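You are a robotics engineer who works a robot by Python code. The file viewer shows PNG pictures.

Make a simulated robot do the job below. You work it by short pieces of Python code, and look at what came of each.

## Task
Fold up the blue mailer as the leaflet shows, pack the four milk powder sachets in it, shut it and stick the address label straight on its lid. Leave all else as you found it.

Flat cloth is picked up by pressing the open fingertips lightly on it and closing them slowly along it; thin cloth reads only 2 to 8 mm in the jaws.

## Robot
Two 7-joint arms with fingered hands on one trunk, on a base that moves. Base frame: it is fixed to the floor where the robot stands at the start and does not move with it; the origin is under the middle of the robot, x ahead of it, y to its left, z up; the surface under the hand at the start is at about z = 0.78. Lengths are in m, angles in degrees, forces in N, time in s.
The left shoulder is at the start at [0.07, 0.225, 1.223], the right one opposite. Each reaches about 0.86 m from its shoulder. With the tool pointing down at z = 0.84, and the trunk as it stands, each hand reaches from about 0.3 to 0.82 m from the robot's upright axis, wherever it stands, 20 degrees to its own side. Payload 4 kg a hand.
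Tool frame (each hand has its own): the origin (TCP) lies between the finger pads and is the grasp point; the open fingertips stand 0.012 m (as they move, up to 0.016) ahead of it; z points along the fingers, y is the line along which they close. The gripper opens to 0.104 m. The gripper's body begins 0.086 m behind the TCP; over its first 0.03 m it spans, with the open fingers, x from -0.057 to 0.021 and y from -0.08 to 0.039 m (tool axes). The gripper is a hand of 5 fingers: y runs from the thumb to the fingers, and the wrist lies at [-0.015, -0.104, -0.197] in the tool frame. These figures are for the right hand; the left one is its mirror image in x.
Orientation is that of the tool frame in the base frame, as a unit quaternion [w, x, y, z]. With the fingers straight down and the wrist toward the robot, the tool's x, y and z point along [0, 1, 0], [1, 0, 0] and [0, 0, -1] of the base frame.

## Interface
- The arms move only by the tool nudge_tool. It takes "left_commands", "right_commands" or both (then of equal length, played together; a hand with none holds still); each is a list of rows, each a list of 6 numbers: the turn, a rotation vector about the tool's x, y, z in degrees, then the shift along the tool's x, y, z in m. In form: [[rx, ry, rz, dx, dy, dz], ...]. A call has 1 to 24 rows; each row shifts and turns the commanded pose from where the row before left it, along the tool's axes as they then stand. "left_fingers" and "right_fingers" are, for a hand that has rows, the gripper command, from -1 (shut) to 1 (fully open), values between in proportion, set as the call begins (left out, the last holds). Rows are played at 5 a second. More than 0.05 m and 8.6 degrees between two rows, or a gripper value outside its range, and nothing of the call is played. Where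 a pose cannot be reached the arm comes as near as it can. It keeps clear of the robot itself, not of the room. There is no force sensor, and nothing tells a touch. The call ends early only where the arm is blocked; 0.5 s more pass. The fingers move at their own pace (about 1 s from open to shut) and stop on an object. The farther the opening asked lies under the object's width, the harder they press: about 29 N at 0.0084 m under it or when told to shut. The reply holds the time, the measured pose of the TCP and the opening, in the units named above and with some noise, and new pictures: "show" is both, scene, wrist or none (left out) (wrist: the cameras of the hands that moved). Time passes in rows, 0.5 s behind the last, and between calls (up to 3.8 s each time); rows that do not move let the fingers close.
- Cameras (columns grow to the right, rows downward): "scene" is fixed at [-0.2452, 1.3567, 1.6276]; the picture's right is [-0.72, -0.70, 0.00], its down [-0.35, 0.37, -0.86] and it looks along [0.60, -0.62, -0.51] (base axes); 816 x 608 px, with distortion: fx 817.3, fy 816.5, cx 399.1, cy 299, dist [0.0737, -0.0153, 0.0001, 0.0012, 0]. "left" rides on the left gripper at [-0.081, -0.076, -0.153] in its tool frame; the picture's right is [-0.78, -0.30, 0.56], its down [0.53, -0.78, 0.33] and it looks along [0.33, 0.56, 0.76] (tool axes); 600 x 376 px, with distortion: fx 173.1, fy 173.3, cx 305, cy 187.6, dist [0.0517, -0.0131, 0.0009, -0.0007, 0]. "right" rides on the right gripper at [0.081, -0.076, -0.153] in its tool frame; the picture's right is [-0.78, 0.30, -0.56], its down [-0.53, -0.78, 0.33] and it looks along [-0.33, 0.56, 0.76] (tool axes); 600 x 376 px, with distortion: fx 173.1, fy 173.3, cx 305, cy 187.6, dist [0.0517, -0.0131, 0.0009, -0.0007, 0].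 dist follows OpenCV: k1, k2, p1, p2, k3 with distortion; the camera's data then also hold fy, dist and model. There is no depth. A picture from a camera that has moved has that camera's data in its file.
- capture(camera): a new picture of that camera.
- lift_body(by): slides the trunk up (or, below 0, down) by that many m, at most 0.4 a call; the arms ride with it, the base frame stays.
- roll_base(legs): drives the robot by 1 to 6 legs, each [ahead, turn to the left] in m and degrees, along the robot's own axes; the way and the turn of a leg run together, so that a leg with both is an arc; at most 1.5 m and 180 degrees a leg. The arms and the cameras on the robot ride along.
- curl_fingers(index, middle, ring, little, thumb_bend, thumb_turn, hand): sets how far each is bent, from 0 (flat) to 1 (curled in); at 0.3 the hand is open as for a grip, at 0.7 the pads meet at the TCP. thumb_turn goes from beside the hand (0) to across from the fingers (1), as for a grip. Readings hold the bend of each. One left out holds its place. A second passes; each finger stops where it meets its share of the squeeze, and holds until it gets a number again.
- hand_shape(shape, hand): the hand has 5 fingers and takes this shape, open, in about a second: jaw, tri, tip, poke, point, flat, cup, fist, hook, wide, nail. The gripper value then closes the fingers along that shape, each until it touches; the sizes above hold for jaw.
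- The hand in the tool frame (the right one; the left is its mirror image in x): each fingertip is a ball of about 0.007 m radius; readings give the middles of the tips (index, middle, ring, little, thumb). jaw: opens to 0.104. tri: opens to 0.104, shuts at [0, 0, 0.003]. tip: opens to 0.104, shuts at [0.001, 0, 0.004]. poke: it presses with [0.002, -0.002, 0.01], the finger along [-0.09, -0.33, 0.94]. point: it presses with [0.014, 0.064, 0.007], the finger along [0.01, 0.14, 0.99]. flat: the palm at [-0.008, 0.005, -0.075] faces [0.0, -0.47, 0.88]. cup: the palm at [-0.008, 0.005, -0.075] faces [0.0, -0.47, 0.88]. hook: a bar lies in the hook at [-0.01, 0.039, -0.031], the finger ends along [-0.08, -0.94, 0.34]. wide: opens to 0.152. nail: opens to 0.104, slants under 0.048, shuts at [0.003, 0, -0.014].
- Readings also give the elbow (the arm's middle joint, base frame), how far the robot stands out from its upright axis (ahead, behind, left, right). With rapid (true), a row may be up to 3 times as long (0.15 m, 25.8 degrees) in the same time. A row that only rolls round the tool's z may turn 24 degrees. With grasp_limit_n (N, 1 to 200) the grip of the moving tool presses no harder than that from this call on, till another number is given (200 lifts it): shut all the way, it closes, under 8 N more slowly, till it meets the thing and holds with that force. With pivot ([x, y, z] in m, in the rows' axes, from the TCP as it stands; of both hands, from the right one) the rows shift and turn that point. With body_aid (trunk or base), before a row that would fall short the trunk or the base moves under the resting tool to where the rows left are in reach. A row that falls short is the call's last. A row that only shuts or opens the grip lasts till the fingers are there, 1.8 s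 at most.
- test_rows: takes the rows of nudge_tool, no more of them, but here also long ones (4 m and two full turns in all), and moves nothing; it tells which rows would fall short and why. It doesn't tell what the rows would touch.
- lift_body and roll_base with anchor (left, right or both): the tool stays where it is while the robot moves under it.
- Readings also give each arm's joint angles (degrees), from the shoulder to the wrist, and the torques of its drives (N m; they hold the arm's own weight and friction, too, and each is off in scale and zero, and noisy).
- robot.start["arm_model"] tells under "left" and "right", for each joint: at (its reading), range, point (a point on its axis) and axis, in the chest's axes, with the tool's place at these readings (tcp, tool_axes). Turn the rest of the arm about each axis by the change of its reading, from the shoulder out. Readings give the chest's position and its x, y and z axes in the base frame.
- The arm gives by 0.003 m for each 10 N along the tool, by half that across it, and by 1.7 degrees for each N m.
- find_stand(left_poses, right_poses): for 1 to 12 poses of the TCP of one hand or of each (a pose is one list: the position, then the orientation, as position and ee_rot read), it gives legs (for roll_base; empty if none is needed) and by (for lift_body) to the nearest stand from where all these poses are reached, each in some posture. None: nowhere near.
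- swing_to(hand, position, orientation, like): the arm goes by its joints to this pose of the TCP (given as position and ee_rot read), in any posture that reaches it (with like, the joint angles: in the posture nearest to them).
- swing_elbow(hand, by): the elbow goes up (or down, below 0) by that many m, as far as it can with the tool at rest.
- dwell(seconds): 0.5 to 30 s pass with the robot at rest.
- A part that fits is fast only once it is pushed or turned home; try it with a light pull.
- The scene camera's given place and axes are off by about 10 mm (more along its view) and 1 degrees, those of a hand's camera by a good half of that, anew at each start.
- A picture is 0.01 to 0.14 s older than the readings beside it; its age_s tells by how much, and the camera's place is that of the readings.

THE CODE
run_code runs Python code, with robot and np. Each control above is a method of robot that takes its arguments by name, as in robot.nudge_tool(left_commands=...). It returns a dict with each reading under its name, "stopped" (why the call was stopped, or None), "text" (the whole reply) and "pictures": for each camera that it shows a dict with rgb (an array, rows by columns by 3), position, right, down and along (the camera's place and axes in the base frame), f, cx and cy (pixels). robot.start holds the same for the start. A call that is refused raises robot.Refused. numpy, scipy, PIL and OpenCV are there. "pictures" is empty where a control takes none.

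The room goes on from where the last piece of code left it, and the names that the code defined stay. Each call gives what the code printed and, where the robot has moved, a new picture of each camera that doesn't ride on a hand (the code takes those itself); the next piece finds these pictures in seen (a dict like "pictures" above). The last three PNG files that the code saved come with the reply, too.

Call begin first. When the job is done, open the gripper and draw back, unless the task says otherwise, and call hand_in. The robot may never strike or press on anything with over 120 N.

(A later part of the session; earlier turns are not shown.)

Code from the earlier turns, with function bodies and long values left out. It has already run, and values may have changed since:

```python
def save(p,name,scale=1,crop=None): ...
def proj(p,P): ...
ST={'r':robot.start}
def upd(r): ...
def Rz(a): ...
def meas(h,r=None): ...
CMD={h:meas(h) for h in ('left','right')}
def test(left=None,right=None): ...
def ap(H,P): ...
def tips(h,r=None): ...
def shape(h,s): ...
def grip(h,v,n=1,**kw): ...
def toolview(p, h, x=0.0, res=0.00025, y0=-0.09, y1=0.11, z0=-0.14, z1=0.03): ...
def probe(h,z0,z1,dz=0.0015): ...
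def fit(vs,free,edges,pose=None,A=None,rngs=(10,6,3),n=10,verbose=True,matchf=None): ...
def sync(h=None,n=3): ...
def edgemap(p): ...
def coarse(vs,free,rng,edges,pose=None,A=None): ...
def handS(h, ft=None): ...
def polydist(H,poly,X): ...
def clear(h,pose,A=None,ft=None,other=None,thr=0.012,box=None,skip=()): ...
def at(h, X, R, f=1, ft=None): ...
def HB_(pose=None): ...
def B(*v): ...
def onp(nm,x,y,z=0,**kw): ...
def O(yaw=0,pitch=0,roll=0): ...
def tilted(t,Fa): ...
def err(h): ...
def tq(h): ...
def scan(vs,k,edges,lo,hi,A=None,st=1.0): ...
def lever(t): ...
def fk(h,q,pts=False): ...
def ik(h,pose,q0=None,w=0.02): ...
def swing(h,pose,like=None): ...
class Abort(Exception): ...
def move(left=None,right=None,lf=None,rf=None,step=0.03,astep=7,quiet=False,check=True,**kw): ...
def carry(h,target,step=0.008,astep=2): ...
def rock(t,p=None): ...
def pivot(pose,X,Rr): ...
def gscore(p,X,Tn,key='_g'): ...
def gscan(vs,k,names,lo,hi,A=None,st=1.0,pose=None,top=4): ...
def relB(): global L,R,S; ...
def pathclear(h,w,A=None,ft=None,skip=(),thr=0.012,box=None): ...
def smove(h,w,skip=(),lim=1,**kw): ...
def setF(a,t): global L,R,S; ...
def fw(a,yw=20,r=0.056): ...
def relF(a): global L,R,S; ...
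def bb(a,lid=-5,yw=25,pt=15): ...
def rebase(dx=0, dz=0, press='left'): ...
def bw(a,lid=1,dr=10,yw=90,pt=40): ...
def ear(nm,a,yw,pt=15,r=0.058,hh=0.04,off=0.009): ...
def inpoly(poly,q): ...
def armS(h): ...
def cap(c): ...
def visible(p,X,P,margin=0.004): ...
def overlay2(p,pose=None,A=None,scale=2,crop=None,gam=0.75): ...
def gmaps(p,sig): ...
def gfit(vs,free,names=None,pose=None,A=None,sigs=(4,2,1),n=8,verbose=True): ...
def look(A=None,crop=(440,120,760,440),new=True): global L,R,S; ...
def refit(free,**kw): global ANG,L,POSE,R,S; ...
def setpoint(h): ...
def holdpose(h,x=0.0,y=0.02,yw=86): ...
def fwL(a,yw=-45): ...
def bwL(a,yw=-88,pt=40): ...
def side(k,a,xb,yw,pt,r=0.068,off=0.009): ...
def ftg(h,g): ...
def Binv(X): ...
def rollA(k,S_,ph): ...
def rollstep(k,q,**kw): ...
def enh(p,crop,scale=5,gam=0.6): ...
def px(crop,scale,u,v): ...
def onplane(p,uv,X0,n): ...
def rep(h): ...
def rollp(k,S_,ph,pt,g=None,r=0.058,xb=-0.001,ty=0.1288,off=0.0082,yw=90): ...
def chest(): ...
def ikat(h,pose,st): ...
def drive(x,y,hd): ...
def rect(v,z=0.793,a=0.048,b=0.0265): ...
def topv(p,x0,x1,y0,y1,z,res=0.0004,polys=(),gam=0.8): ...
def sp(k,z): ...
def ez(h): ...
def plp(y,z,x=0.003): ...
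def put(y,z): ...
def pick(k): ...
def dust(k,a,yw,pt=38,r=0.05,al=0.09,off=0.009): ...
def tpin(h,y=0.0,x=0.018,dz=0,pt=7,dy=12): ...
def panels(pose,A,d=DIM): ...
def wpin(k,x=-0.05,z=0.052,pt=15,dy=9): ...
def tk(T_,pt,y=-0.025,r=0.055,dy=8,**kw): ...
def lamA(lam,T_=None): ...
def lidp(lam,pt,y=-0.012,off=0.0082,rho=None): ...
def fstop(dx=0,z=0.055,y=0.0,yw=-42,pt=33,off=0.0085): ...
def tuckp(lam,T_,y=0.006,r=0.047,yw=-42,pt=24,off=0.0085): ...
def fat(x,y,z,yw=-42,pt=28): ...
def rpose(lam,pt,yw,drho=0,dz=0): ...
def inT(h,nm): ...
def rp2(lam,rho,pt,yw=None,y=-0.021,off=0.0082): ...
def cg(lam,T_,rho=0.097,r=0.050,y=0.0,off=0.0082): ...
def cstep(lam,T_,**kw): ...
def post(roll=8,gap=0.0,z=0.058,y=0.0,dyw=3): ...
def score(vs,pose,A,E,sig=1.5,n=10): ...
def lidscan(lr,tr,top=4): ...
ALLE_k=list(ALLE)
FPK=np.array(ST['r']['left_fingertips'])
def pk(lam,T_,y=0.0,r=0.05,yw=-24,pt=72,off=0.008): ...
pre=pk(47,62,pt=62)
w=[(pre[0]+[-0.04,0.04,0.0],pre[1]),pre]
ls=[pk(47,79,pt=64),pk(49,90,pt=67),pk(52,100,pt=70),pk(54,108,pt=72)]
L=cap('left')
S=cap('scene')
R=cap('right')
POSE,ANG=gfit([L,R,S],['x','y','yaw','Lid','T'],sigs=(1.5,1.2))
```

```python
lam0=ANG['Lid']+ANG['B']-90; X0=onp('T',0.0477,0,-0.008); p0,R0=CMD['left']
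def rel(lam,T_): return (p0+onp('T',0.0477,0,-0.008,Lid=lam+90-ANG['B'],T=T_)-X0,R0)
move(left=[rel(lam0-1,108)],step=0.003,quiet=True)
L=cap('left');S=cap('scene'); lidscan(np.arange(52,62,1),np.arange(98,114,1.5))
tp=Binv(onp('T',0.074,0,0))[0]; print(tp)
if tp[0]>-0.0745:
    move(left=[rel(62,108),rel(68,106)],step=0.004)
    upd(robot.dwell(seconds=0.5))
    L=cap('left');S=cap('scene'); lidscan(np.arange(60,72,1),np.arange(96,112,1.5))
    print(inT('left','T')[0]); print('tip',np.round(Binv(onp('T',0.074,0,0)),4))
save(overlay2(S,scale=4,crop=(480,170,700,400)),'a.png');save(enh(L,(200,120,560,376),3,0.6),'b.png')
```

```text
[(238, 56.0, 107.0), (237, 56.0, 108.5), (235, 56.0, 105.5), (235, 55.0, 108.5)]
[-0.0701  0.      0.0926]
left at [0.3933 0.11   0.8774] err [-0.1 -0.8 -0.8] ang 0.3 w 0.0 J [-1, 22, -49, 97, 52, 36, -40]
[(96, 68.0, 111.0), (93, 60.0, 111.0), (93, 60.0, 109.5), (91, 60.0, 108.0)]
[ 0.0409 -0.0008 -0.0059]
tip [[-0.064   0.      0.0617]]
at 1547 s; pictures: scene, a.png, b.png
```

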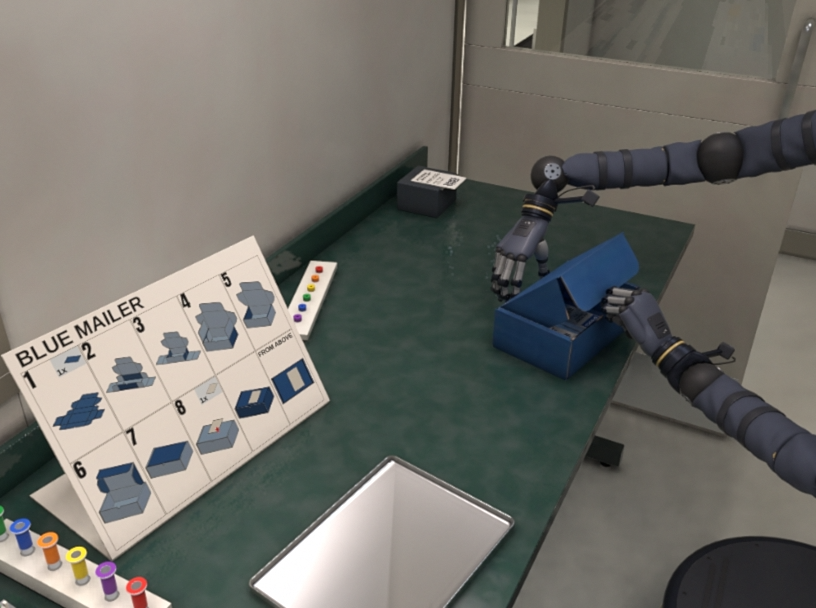

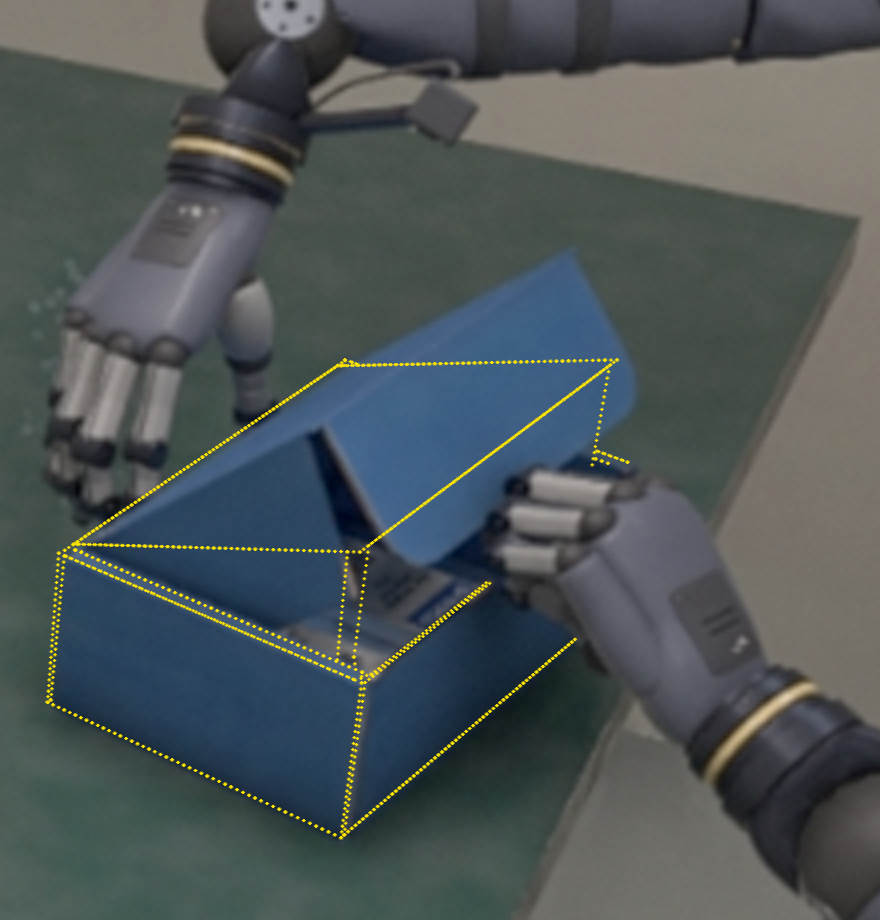

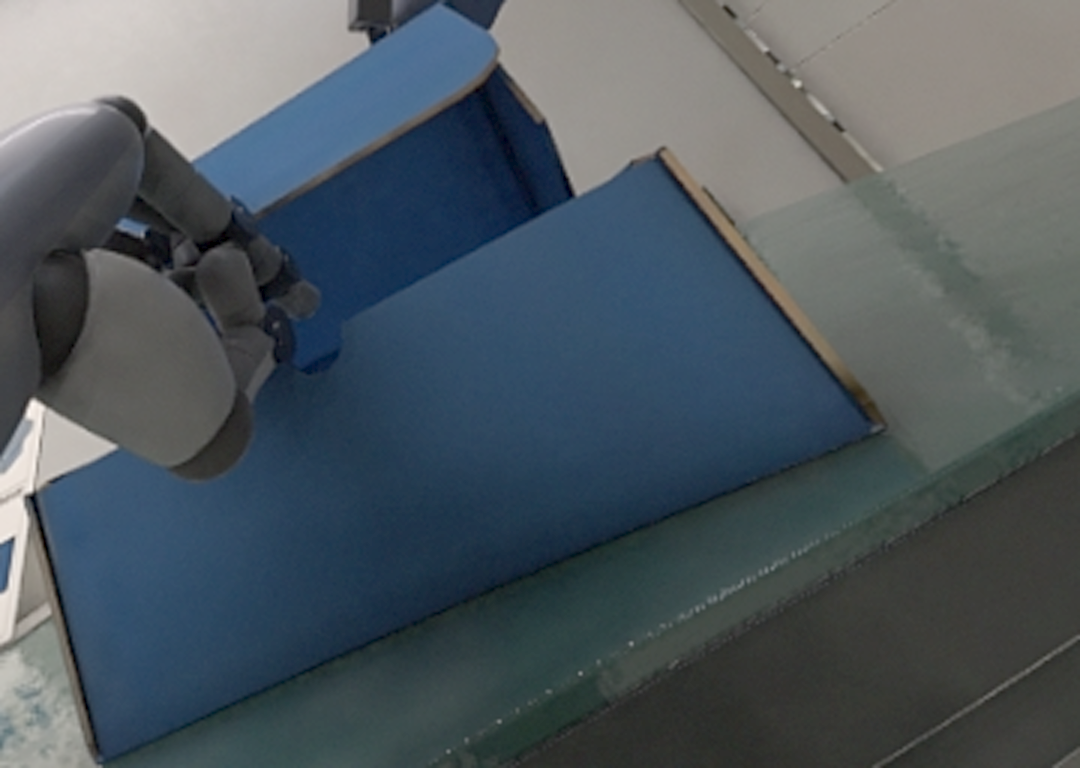

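```python
import inspect
L=cap('left');R=cap('right');S=cap('scene')
ANG.update(Lid=47,T=87)
lidscan(np.arange(30,66,2),np.arange(70,112,3))
save(overlay2(L),'a.png'); save(overlay2(R),'b.png'); 
uv=proj(S,np.array([B(0,0,0.05)]))[0]; print(uv)
save(overlay2(S,scale=4,crop=(int(uv[0]-130),int(uv[1]-130),int(uv[0]+130),int(uv[1]+90))),'c.png')
print(rep() if False else '', meas('left'), meas('right'))
print(tips('left'), tips('right'))
```

```text
[(239, 46.0, 91.0), (235, 46.0, 88.0), (234, 46.0, 94.0), (229, 46.0, 85.0)]
[565.7612 310.8841]
 (array([0.3932, 0.11  , 0.8774]), array([[ 0.4037,  0.2788,  0.8714],
       [ 0.9149, -0.1235, -0.3844],
       [ 0.0004,  0.9524, -0.305 ]])) (array([0.5484, 0.067 , 0.8394]), array([[-0.9475,  0.2744, -0.1643],
       [ 0.27  ,  0.9616,  0.0488],
       [ 0.1714,  0.0018, -0.9852]]))
[[0.3951 0.1064 0.8768]
 [0.3556 0.1362 0.8884]
 [0.3539 0.1542 0.8878]
 [0.3526 0.1691 0.8877]
 [0.354  0.1204 0.8864]] [[0.5554 0.1148 0.8362]
 [0.5718 0.1111 0.8333]
 [0.5881 0.107  0.8351]
 [0.6054 0.1028 0.8471]
 [0.5336 0.0193 0.8359]]
at 1547 s; pictures: a.png, b.png, c.png
```

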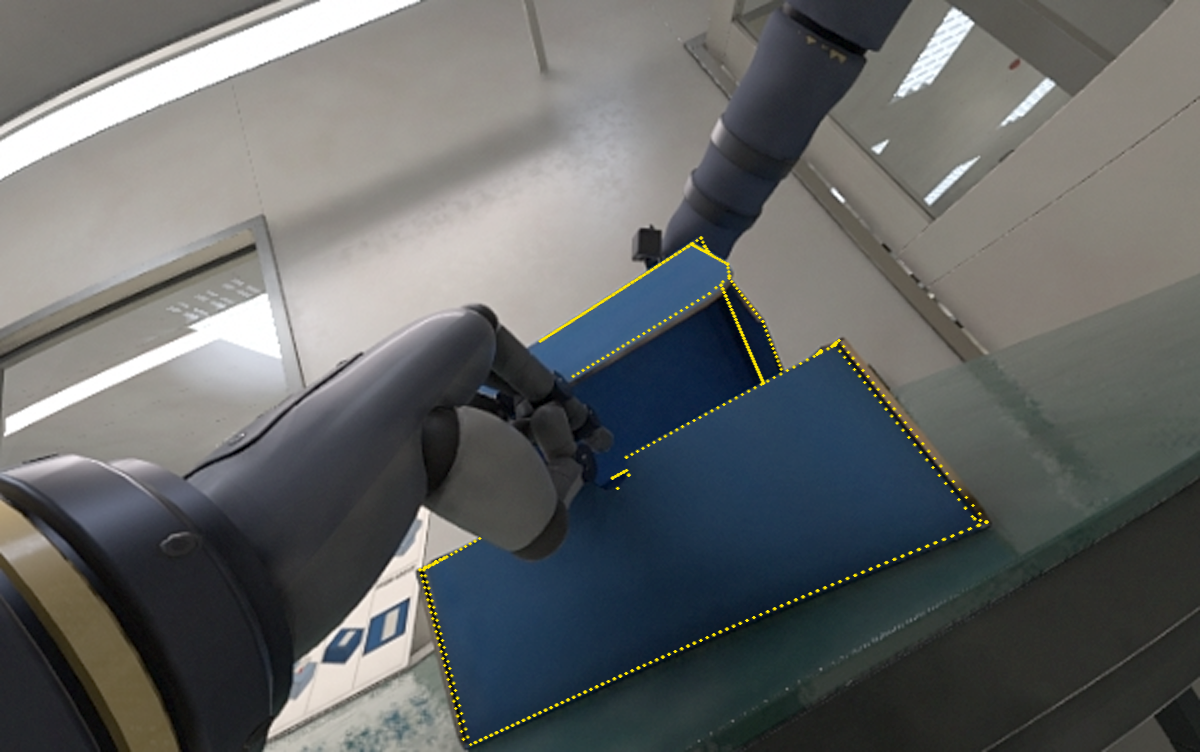

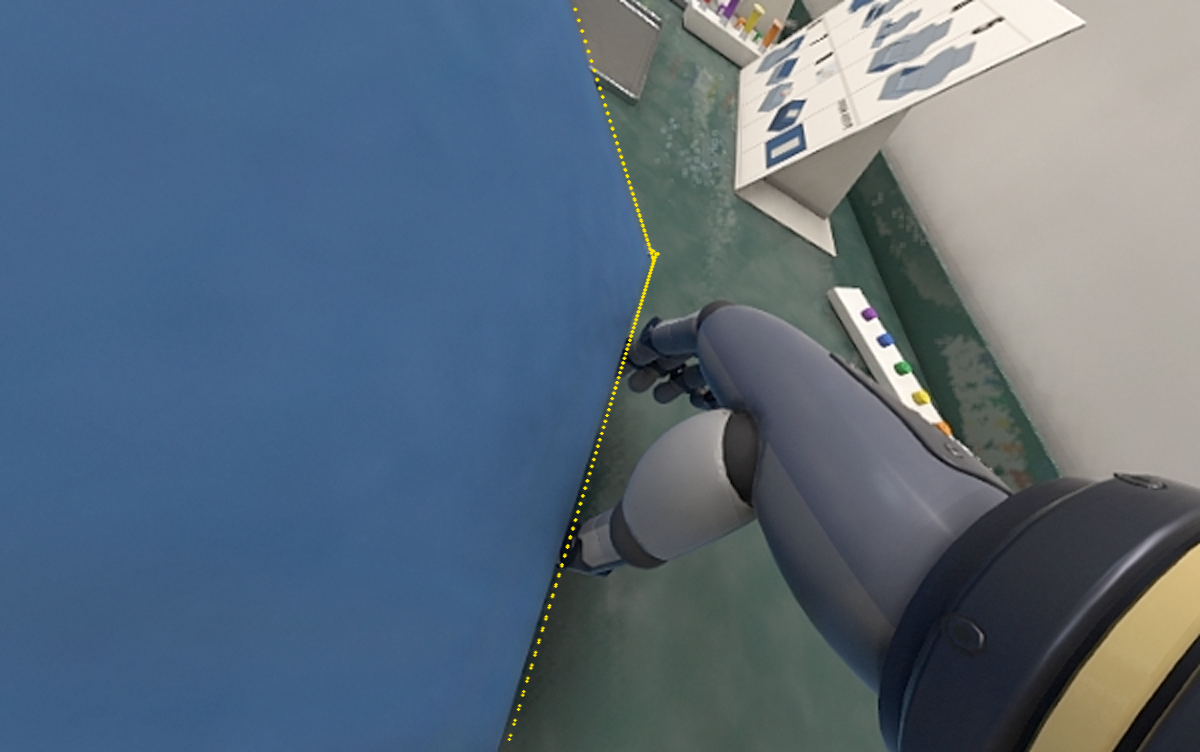

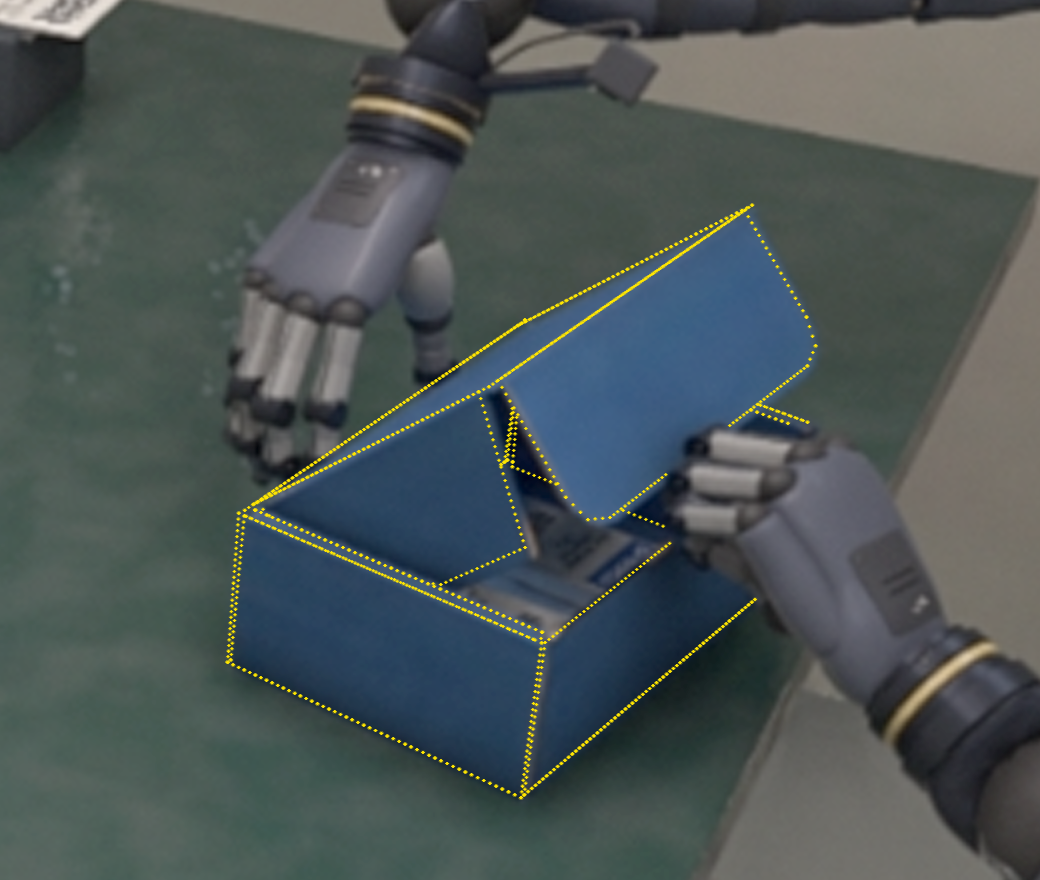

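```python
ANG.update(Lid=46,T=88)
sync('left')
p,R_=CMD['left']
d=Rz(POSE[3])@np.array([-1.,0,0])
move(left=[(p+d*0.07,R_),(p+d*0.085+[0,0,0.06],R_)])
for g in (-0.3,-0.1,0.1,0.3): print(g, np.round(ftg('left',g),4).tolist())
```

```text
left at [0.3114 0.1298 0.9389] err [1.1 0.3 1.5] ang 0.2 w 0.0 J [-15, 28, -45, 119, 56, 33, -52]
-0.3 [[-0.006, 0.0252, 0.004], [0.011, 0.0252, 0.0042], [0.0275, 0.0252, 0.0], [0.043, 0.0272, -0.013], [-0.0, -0.0257, 0.003]]
-0.1 [[-0.006, 0.0304, 0.004], [0.011, 0.0304, 0.0042], [0.0275, 0.0304, 0.0], [0.043, 0.0324, -0.013], [-0.0, -0.0309, 0.003]]
0.1 [[-0.006, 0.0356, 0.004], [0.011, 0.0356, 0.0042], [0.0275, 0.0356, 0.0], [0.043, 0.0376, -0.013], [-0.0, -0.0361, 0.003]]
0.3 [[-0.006, 0.0408, 0.004], [0.011, 0.0408, 0.0042], [0.0275, 0.0408, 0.0], [0.043, 0.0428, -0.013], [-0.0, -0.0413, 0.003]]
at 1550 s; pictures: scene
```

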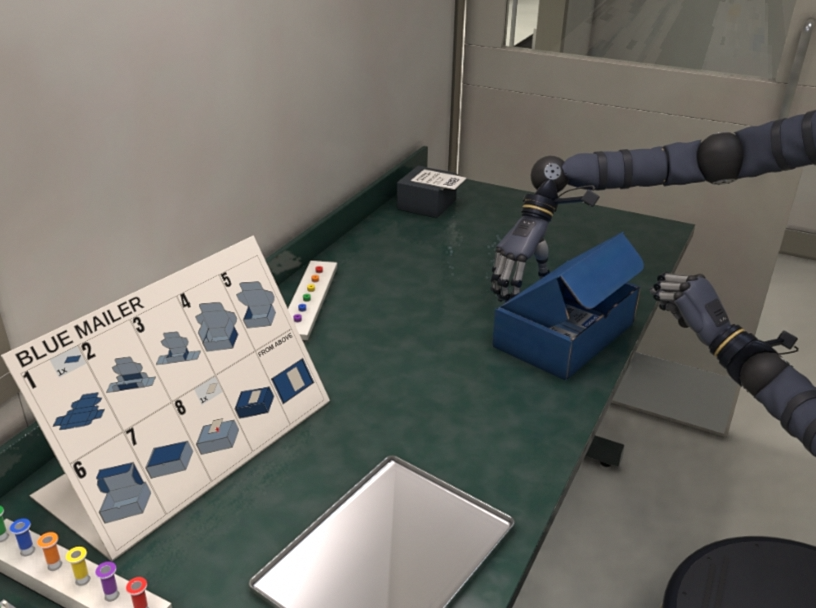

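```python
p,R_=CMD['left']
move(left=(p+[-0.01,0,0.04],R_),quiet=True)
shape('left','jaw'); grip('left',0.05,n=4)
FC=np.array(ST['r']['left_fingertips']); print(FC.round(4), ST['r']['left_width'])
from scipy.optimize import fsolve
def cdist(pose,A,ft=None):
    C_,r_,nm=handS('left',FC if ft is None else ft); X=pose[0]+C_@pose[1].T; P=panels(POSE,A); out=[]
    for k,sel in (('Lid',[i for i,n in enumerate(nm) if n in('idxT','midT','ringT')]),('T',[i for i,n in enumerate(nm) if n=='thT'])):
        H=P[k][0]; q=ap(np.linalg.inv(H),X[sel]); d=-q[:,2]-r_[sel]-0.001; i=d.argmin(); out.append((d[i],q[i,0]))
    return out
def cg(lam,T_,pt,yw=None,y=-0.008,gl=0,gt=0):
    A=lamA(lam,T_); R_=O(POSE[3] if yw is None else yw,pt)
    def f(v):
        o=cdist((B(v[0],y,v[1]),R_),A); return [o[0][0]-gl,o[1][0]-gt]
    v=fsolve(f,[-0.05,0.13]); return (B(v[0],y,v[1]),R_)
for lam,T_,pt in [(47,88,40),(47,88,50),(52,100,45),(55,108,40),(55,108,48),(60,108,40),(60,108,34),(66,106,34),(66,106,28),(72,100,28)]:
    P_=cg(lam,T_,pt); o=cdist(P_,lamA(lam,T_))
    print(lam,T_,pt,Binv(P_[0]).round(3) if callable(Binv) else '', 'rho %.3f r %.3f'%(o[0][1],o[1][1]), clear('left',P_,lamA(lam,T_),FC,other=meas('right'),thr=0.02))
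```

```text
[[-0.0061  0.0341  0.0042]
 [ 0.0113  0.0338  0.0032]
 [ 0.0267  0.0349  0.0002]
 [ 0.0425  0.037  -0.0119]
 [-0.0001 -0.0354  0.0034]] 0.0537
47 88 40 [[-0.058 -0.008  0.172]] rho 0.152 r 0.061 {'Lid': ('midT', 0), 'T': ('thT', 0)}
47 88 50 [[-0.063 -0.008  0.176]] rho 0.164 r 0.061 {'Lid': ('idxT', 7), 'T': ('thT', 0)}
52 100 45 [[-0.055 -0.008  0.152]] rho 0.139 r 0.060 {'Lid': ('midT', 0), 'T': ('thT', 0)}
55 108 40 [[-0.047 -0.008  0.139]] rho 0.122 r 0.059 {'Lid': ('midT', 0), 'T': ('thT', 0)}
55 108 48 [[-0.051 -0.008  0.14 ]] rho 0.130 r 0.061 {'Lid': ('midT', 0), 'T': ('thT', 0)}
60 108 40 [[-0.049 -0.008  0.128]] rho 0.115 r 0.057 {'F': ('thT', 15), 'Lid': ('idxT', 0), 'T': ('thT', 0)}
60 108 34 [[-0.046 -0.008  0.128]] rho 0.110 r 0.054 {'F': ('thT', 18), 'Lid': ('idxT', 0), 'T': ('thT', 0)}
66 106 34 [[-0.048 -0.008  0.117]] rho 0.106 r 0.050 {'F': ('thT', 7), 'Lid': ('idxT', 0), 'T': ('thT', 0)}
66 106 28 [[-0.046 -0.008  0.118]] rho 0.102 r 0.046 {'F': ('thT', 11), 'Lid': ('idxT', 0), 'T': ('thT', 0)}
72 100 28 [[-0.051 -0.008  0.109]] rho 0.102 r 0.041 {'F': ('thT', 2), 'Lid': ('idxT', 0), 'T': ('thT', 0)}
at 1554 s; pictures: scene
```

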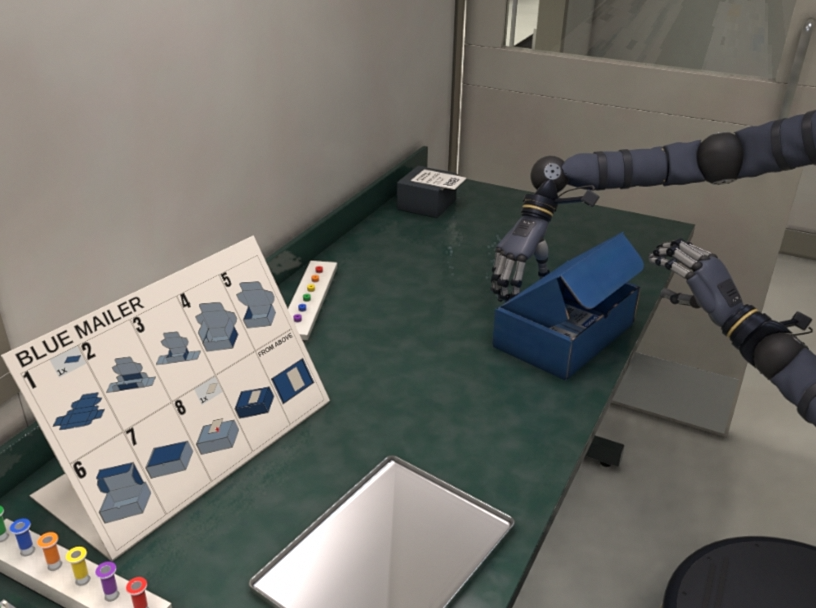

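```python
YW=POSE[3]-4
seq=[(47,88,24),(50,96,24),(53,104,24),(56,109,24),(60,109,23),(64,107,22),(68,104,21),(72,100,20)]
for lam,T_,pt in seq:
    P_=cg(lam,T_,pt,YW); o=cdist(P_,lamA(lam,T_))
    print(lam,T_,pt,Binv(P_[0]).round(3),'edge',Binv(onp('T',0.074,0,0,**lamA(lam,T_))).round(3), 'rho %.3f r %.3f'%(o[0][1],o[1][1]), clear('left',P_,lamA(lam,T_),FC,other=meas('right'),thr=0.012))
P0=cg(47,88,24,YW,gl=0.012,gt=0.012)
Pa=(P0[0]-P0[1][:,2]*0.05,P0[1])
print(pathclear('left',[Pa,P0]))
print(test(left=[Pa,P0]+[cg(*s,YW) for s in seq]))
```

```text
47 88 24 [[-0.048 -0.008  0.168]] edge [[-0.086  0.     0.132]] rho 0.132 r 0.056 {'Lid': ('idxT', 0), 'T': ('thT', 0)}
50 96 24 [[-0.044 -0.008  0.156]] edge [[-0.08   0.     0.117]] rho 0.122 r 0.053 {'Lid': ('idxT', 0), 'T': ('thT', 0)}
53 104 24 [[-0.04  -0.008  0.145]] edge [[-0.073  0.     0.104]] rho 0.111 r 0.052 {'Lid': ('idxT', 0), 'T': ('thT', 0)}
56 109 24 [[-0.038 -0.008  0.137]] edge [[-0.067  0.     0.094]] rho 0.104 r 0.050 {'Lid': ('idxT', 0), 'T': ('thT', 0)}
60 109 23 [[-0.039 -0.008  0.13 ]] edge [[-0.068  0.     0.084]] rho 0.100 r 0.047 {'Lid': ('idxT', 0), 'T': ('thT', 0)}
64 107 22 [[-0.042 -0.008  0.124]] edge [[-0.07   0.     0.075]] rho 0.099 r 0.042 {'Lid': ('idxT', 0), 'T': ('thT', 0)}
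68 104 21 [[-0.044 -0.008  0.118]] edge [[-0.073  0.     0.065]] rho 0.098 r 0.038 {'Lid': ('idxT', 0), 'T': ('thT', 0)}
72 100 20 [[-0.047 -0.008  0.112]] edge [[-0.077  0.     0.055]] rho 0.097 r 0.033 {'F': ('thT', 10), 'Lid': ('idxT', 0), 'T': ('thT', 0)}
{}
every row is in reach
left fingertips at the last pose, as now bent (base frame): [[0.407, 0.197, 0.902], [0.408, 0.214, 0.902], [0.408, 0.23, 0.907], [0.406, 0.246, 0.918], [0.342, 0.205, 0.88]]
{'stopped': None, 'text': 'every row is in reach\nleft fingertips at the last pose, as now bent (base frame): [[0.407, 0.197, 0.902], [0.408, 0.214, 0.902], [0.408, 0.23, 0.907], [0.406, 0.246, 0.918], [0.342, 0.205, 0.88]]', 'every row is in reach': '', 'left fingertips at the last pose, as now bent (base frame)': [[0.407, 0.197, 0.902], [0.408, 0.214, 0.902], [0.408, 0.23, 0.907], [0.406, 0.246, 0.918], [0.342, 0.205, 0.88]], 'pictures': {}}
at 1554 s; pictures: scene
```

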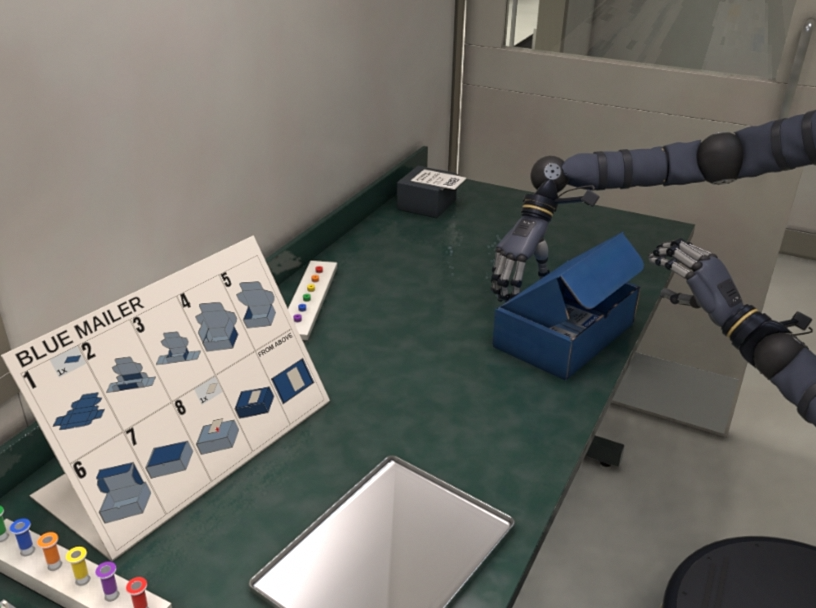

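```python
smove('left',[Pa,P0])
move(left=[cg(*s,YW) for s in seq[:3]],step=0.006)
L=cap('left');R=cap('right');S=cap('scene')
lidscan(np.arange(40,66,2),np.arange(80,118,3))
def shots():
    save(overlay2(L),'a.png'); uv=proj(S,np.array([B(0,0,0.05)]))[0]
    save(overlay2(S,scale=4,crop=(int(uv[0]-130),int(uv[1]-130),int(uv[0]+130),int(uv[1]+90))),'c.png')
shots(); print(np.array(ST['r']['left_fingertips']).round(4))
```

```text
left at [0.4138 0.0944 0.9679] err [-0.9 -0.   1.1] ang 0.8 w 0.0542 J [24, 12, -47, 124, -6, -79, 35]
left at [0.4209 0.0923 0.9287] err [-1.2 -0.4  1.4] ang 0.8 w 0.0552 J [21, 14, -49, 120, -8, -72, 37]
[(211, 52.0, 95.0), (208, 54.0, 101.0), (208, 52.0, 98.0), (204, 54.0, 98.0)]
[[-0.0061  0.0341  0.0042]
 [ 0.0113  0.0338  0.0032]
 [ 0.0267  0.0349  0.0002]
 [ 0.0425  0.037  -0.0119]
 [ 0.0006 -0.0354  0.0022]]
at 1560 s; pictures: scene, a.png, c.png
```

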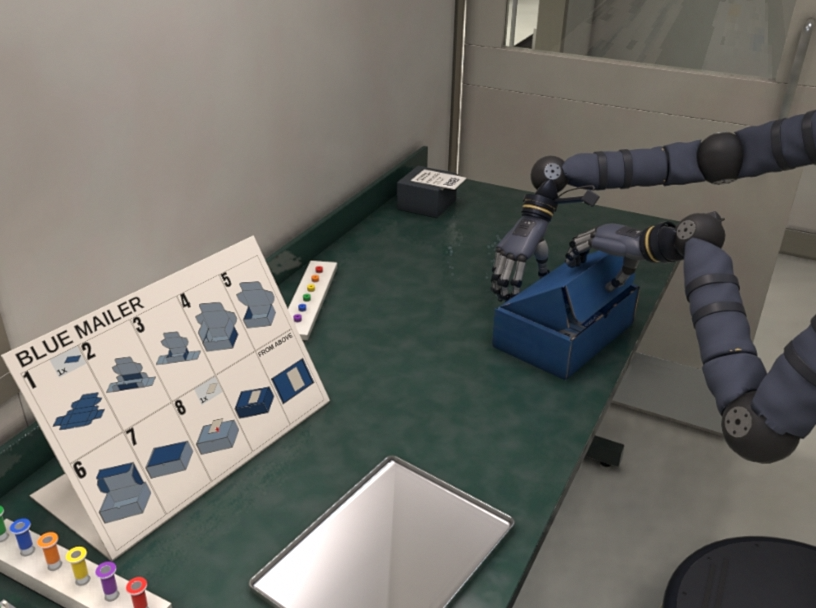

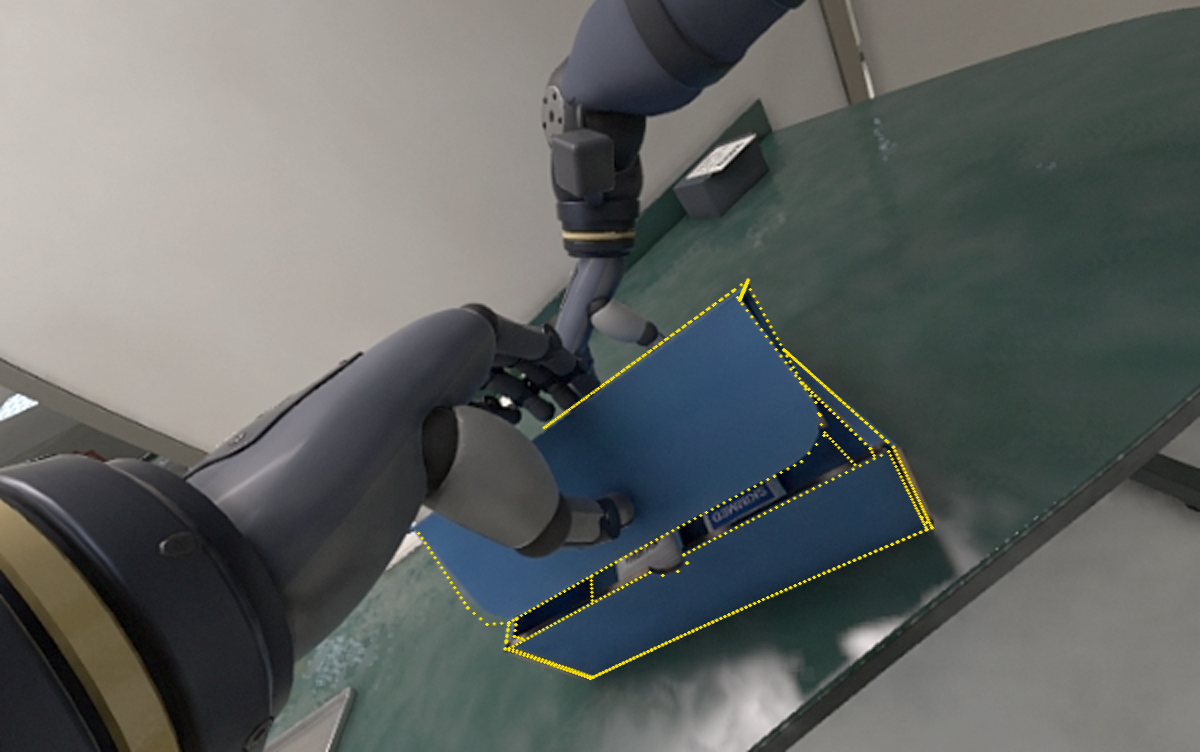

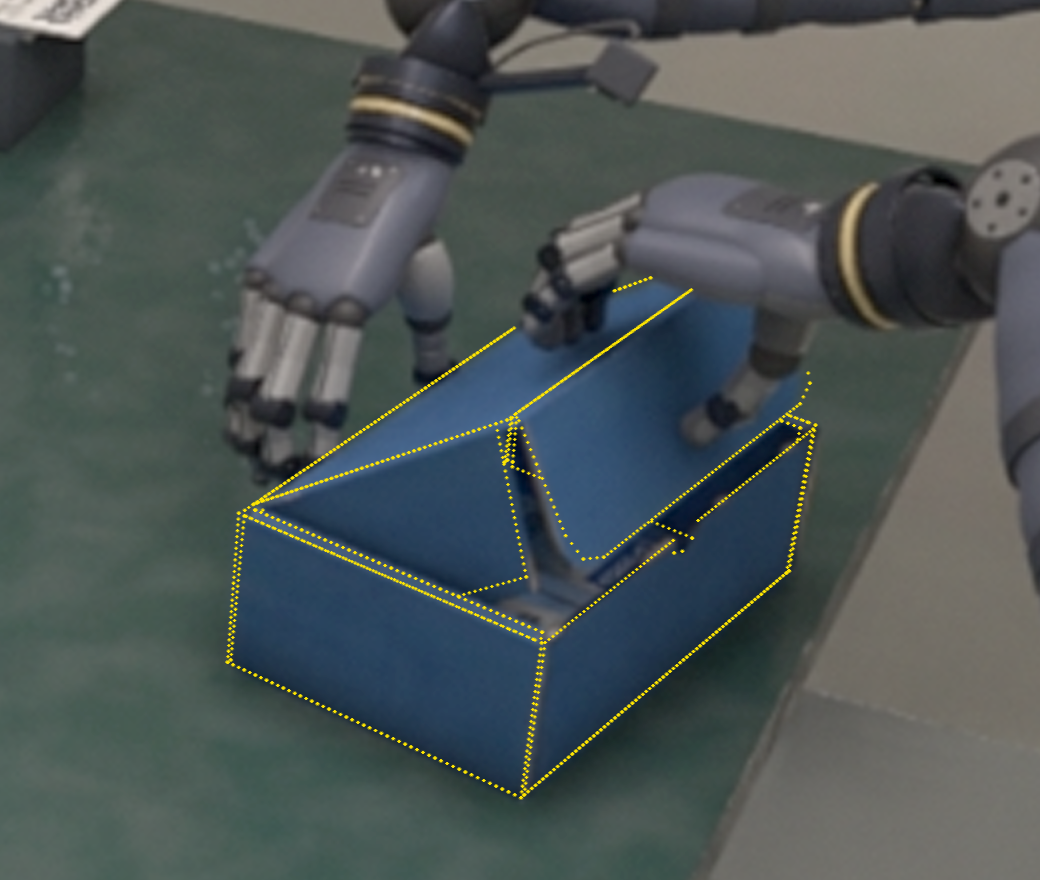

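```python
move(left=[cg(55,109,24,YW),cg(57,112,24,YW)],step=0.004)
L=cap('left');R=cap('right');S=cap('scene')
lidscan(np.arange(50,66,1),np.arange(94,118,1.5),top=6)
print('edge',Binv(onp('T',0.074,0,0)).round(4))
shots(); print(np.array(ST['r']['left_fingertips']).round(4))
```

```text
left at [0.4257 0.0918 0.9166] err [-0.5  0.   1.2] ang 0.8 w 0.055 J [21, 14, -49, 118, -9, -69, 38]
[(211, 57.0, 109.0), (211, 56.0, 106.0), (211, 56.0, 107.5), (207, 57.0, 107.5), (202, 56.0, 109.0), (202, 58.0, 110.5)]
edge [[-0.0678  0.      0.0894]]
[[-0.0061  0.0341  0.0042]
 [ 0.0113  0.0338  0.0032]
 [ 0.0267  0.0349  0.0002]
 [ 0.0425  0.037  -0.0119]
 [ 0.0006 -0.0354  0.0022]]
at 1562 s; pictures: scene, a.png, c.png
```

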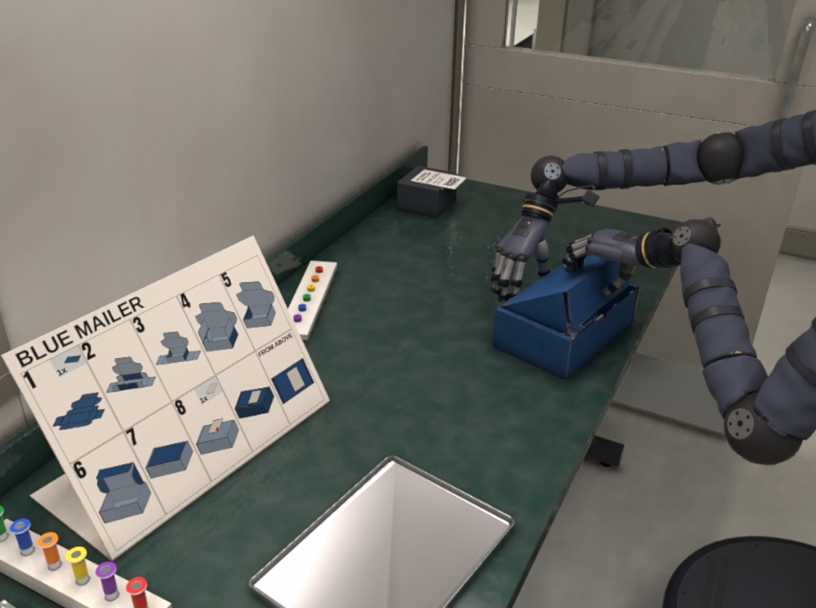

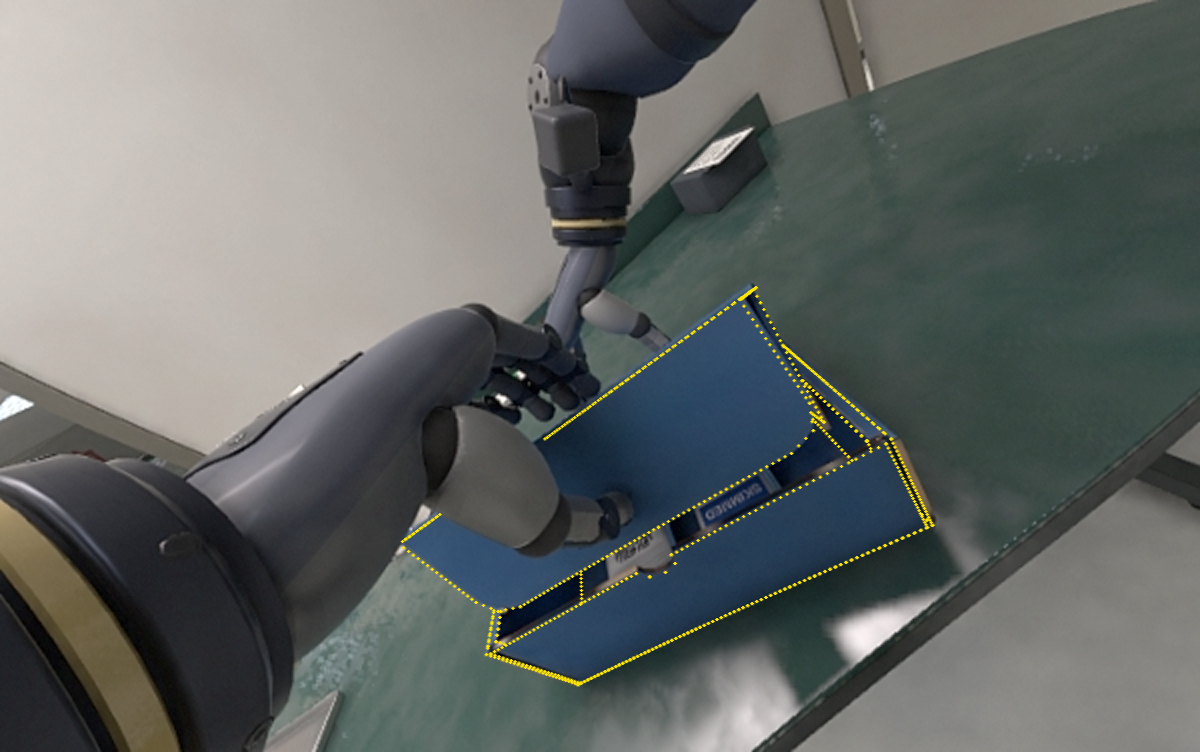

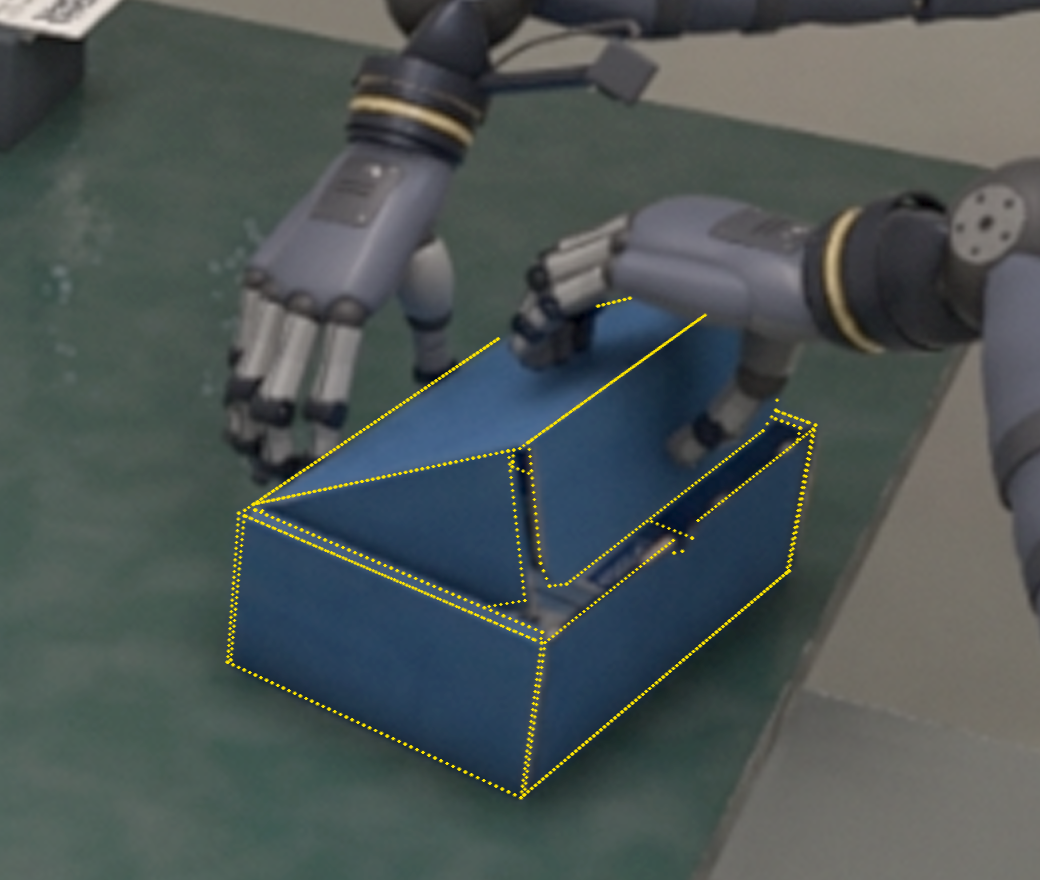

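```python
move(left=[cg(61,112,23,YW),cg(65,110,22,YW),cg(69,107,21,YW)],step=0.004)
L=cap('left');R=cap('right');S=cap('scene')
lidscan(np.arange(58,74,1),np.arange(94,118,1.5),top=6)
print('edge',Binv(onp('T',0.074,0,0)).round(4))
shots(); print(np.array(ST['r']['left_fingertips']).round(4))
```

```text
left at [0.4184 0.0921 0.8999] err [-1.5 -1.2  2.6] ang 0.5 w 0.0559 J [20, 14, -49, 117, -8, -70, 38]
[(199, 66.0, 109.0), (199, 65.0, 107.5), (192, 65.0, 109.0), (189, 66.0, 110.5), (187, 64.0, 106.0), (180, 66.0, 112.0)]
edge [[-0.0672  0.      0.0668]]
[[-0.0065  0.0347  0.004 ]
 [ 0.0125  0.0351  0.0048]
 [ 0.0267  0.0349  0.0002]
 [ 0.0425  0.037  -0.0119]
 [ 0.0006 -0.0354  0.0022]]
at 1563 s; pictures: scene, a.png, c.png
```

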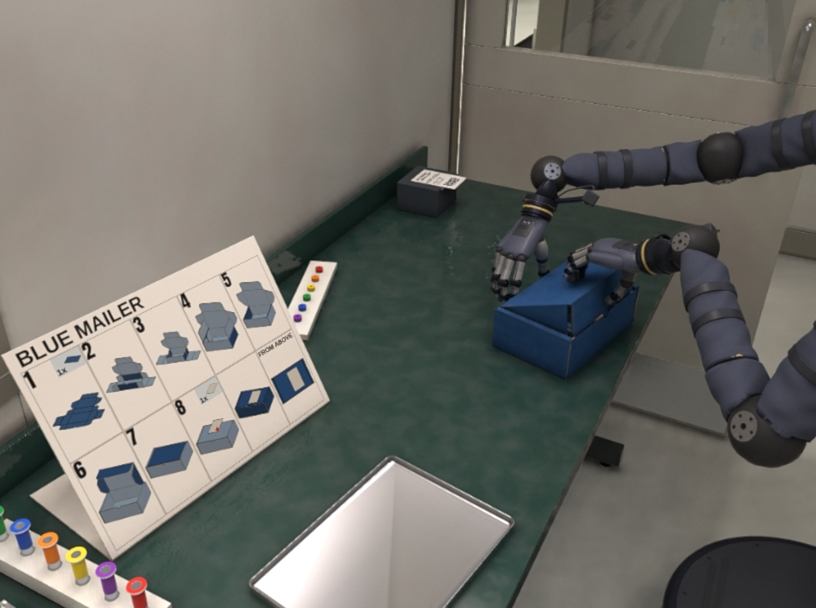

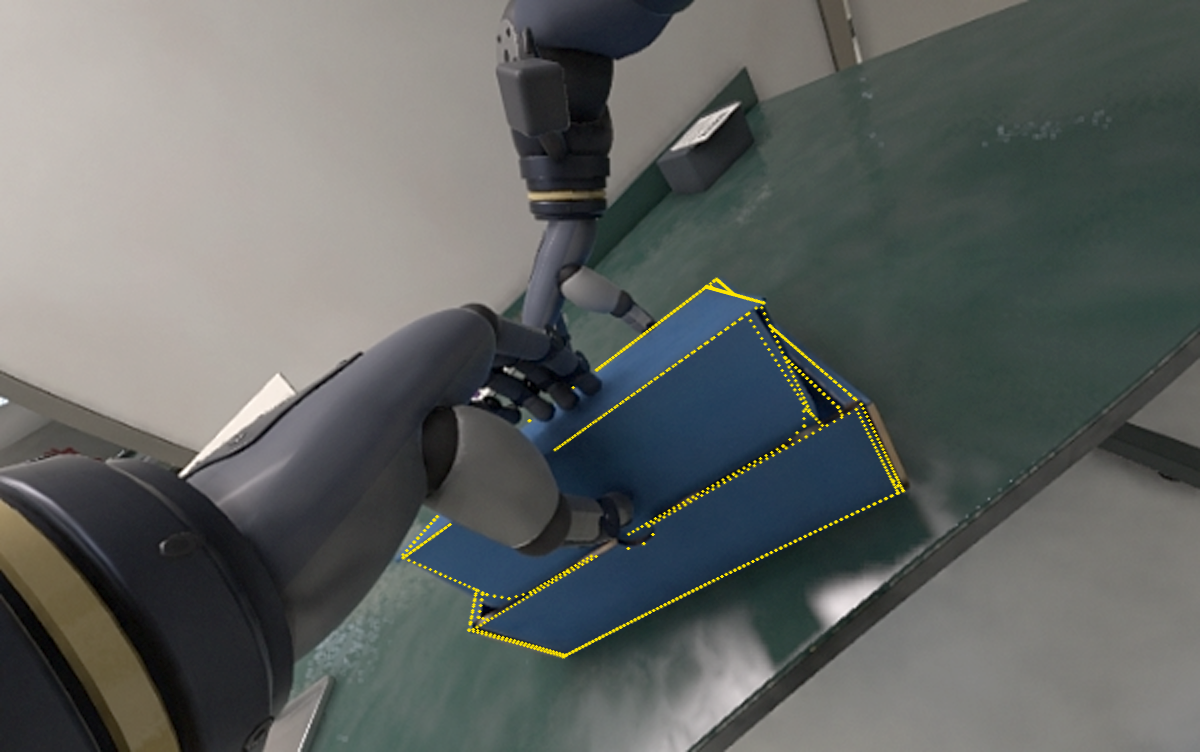

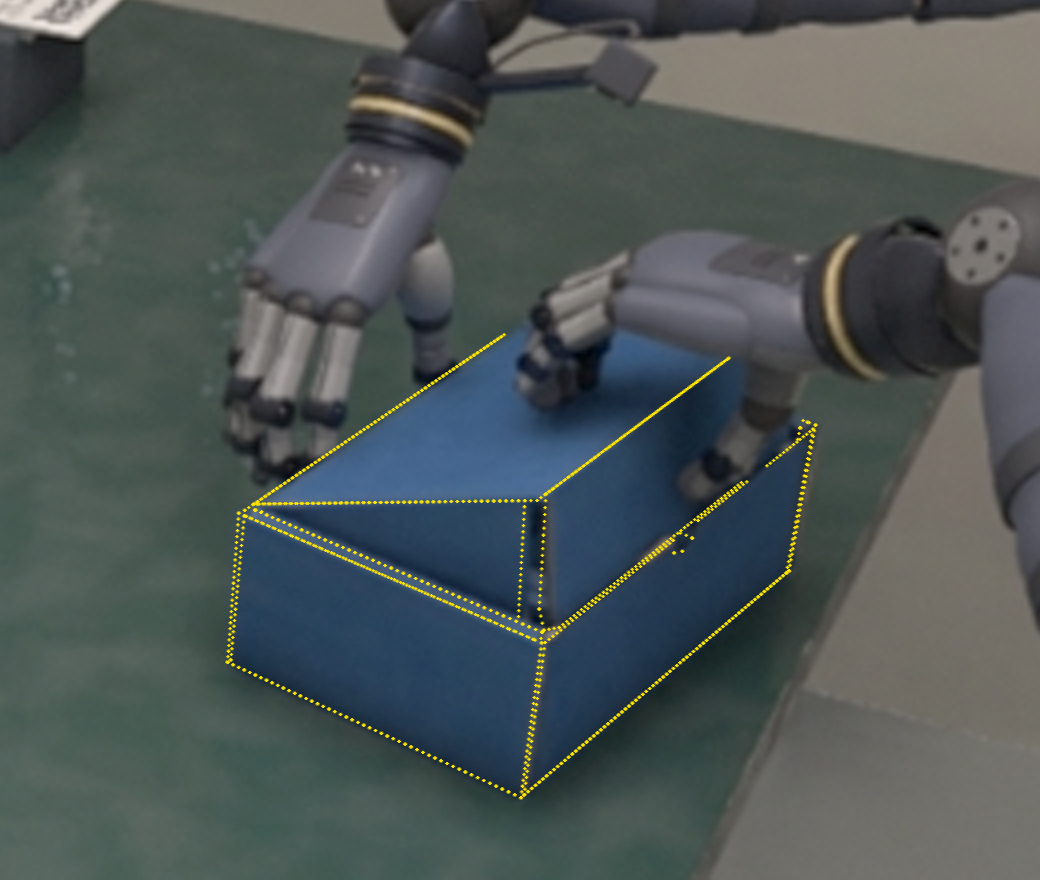

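```python
def lp(lam,rho,pt,y=-0.008,yw=None,off=0.008):
    X=onp('Lid',rho,y+0.002,-off,Lid=lam+90-ANG['B']); R_=O(YW if yw is None else yw,pt)
    return at('left',X,R_,(FC[0]+FC[1])/2)
print(lp(69,0.098,21)[0], CMD['left'][0])
for s in [(70,0.105,19),(72,0.115,16),(76,0.122,13),(82,0.128,10),(90,0.13,8)]:
    print(s, clear('left',lp(*s),lamA(s[0],98),FC,other=meas('right'),thr=0.015))
print(test(left=[lp(*s) for s in [(70,0.105,19),(72,0.115,16),(76,0.122,13),(82,0.128,10),(90,0.13,8)]])['text'][:30])
```

```text
[0.4174 0.0956 0.8979] [0.4198 0.0932 0.8973]
(70, 0.105, 19) {'Lid': ('idxT', -1), 'T': ('thT', 6)}
(72, 0.115, 16) {'Lid': ('idxT', -1)}
(76, 0.122, 13) {'Lid': ('idxT', -1)}
(82, 0.128, 10) {'Lid': ('idxT', -1), 'T': ('idxT', 15)}
(90, 0.13, 8) {'Lid': ('idxT', 0), 'T': ('idxT', 13)}
every row is in reach
left fingertips at the last pose, as now bent (base frame): [[0.368, 0.197, 0.872], [0.369, 0.215, 0.872], [0.369, 0.23, 0.876], [0.369, 0.246, 0.888], [0.298, 0.205, 0.864]]
every row is in reach
left fin
at 1563 s; pictures: scene
```

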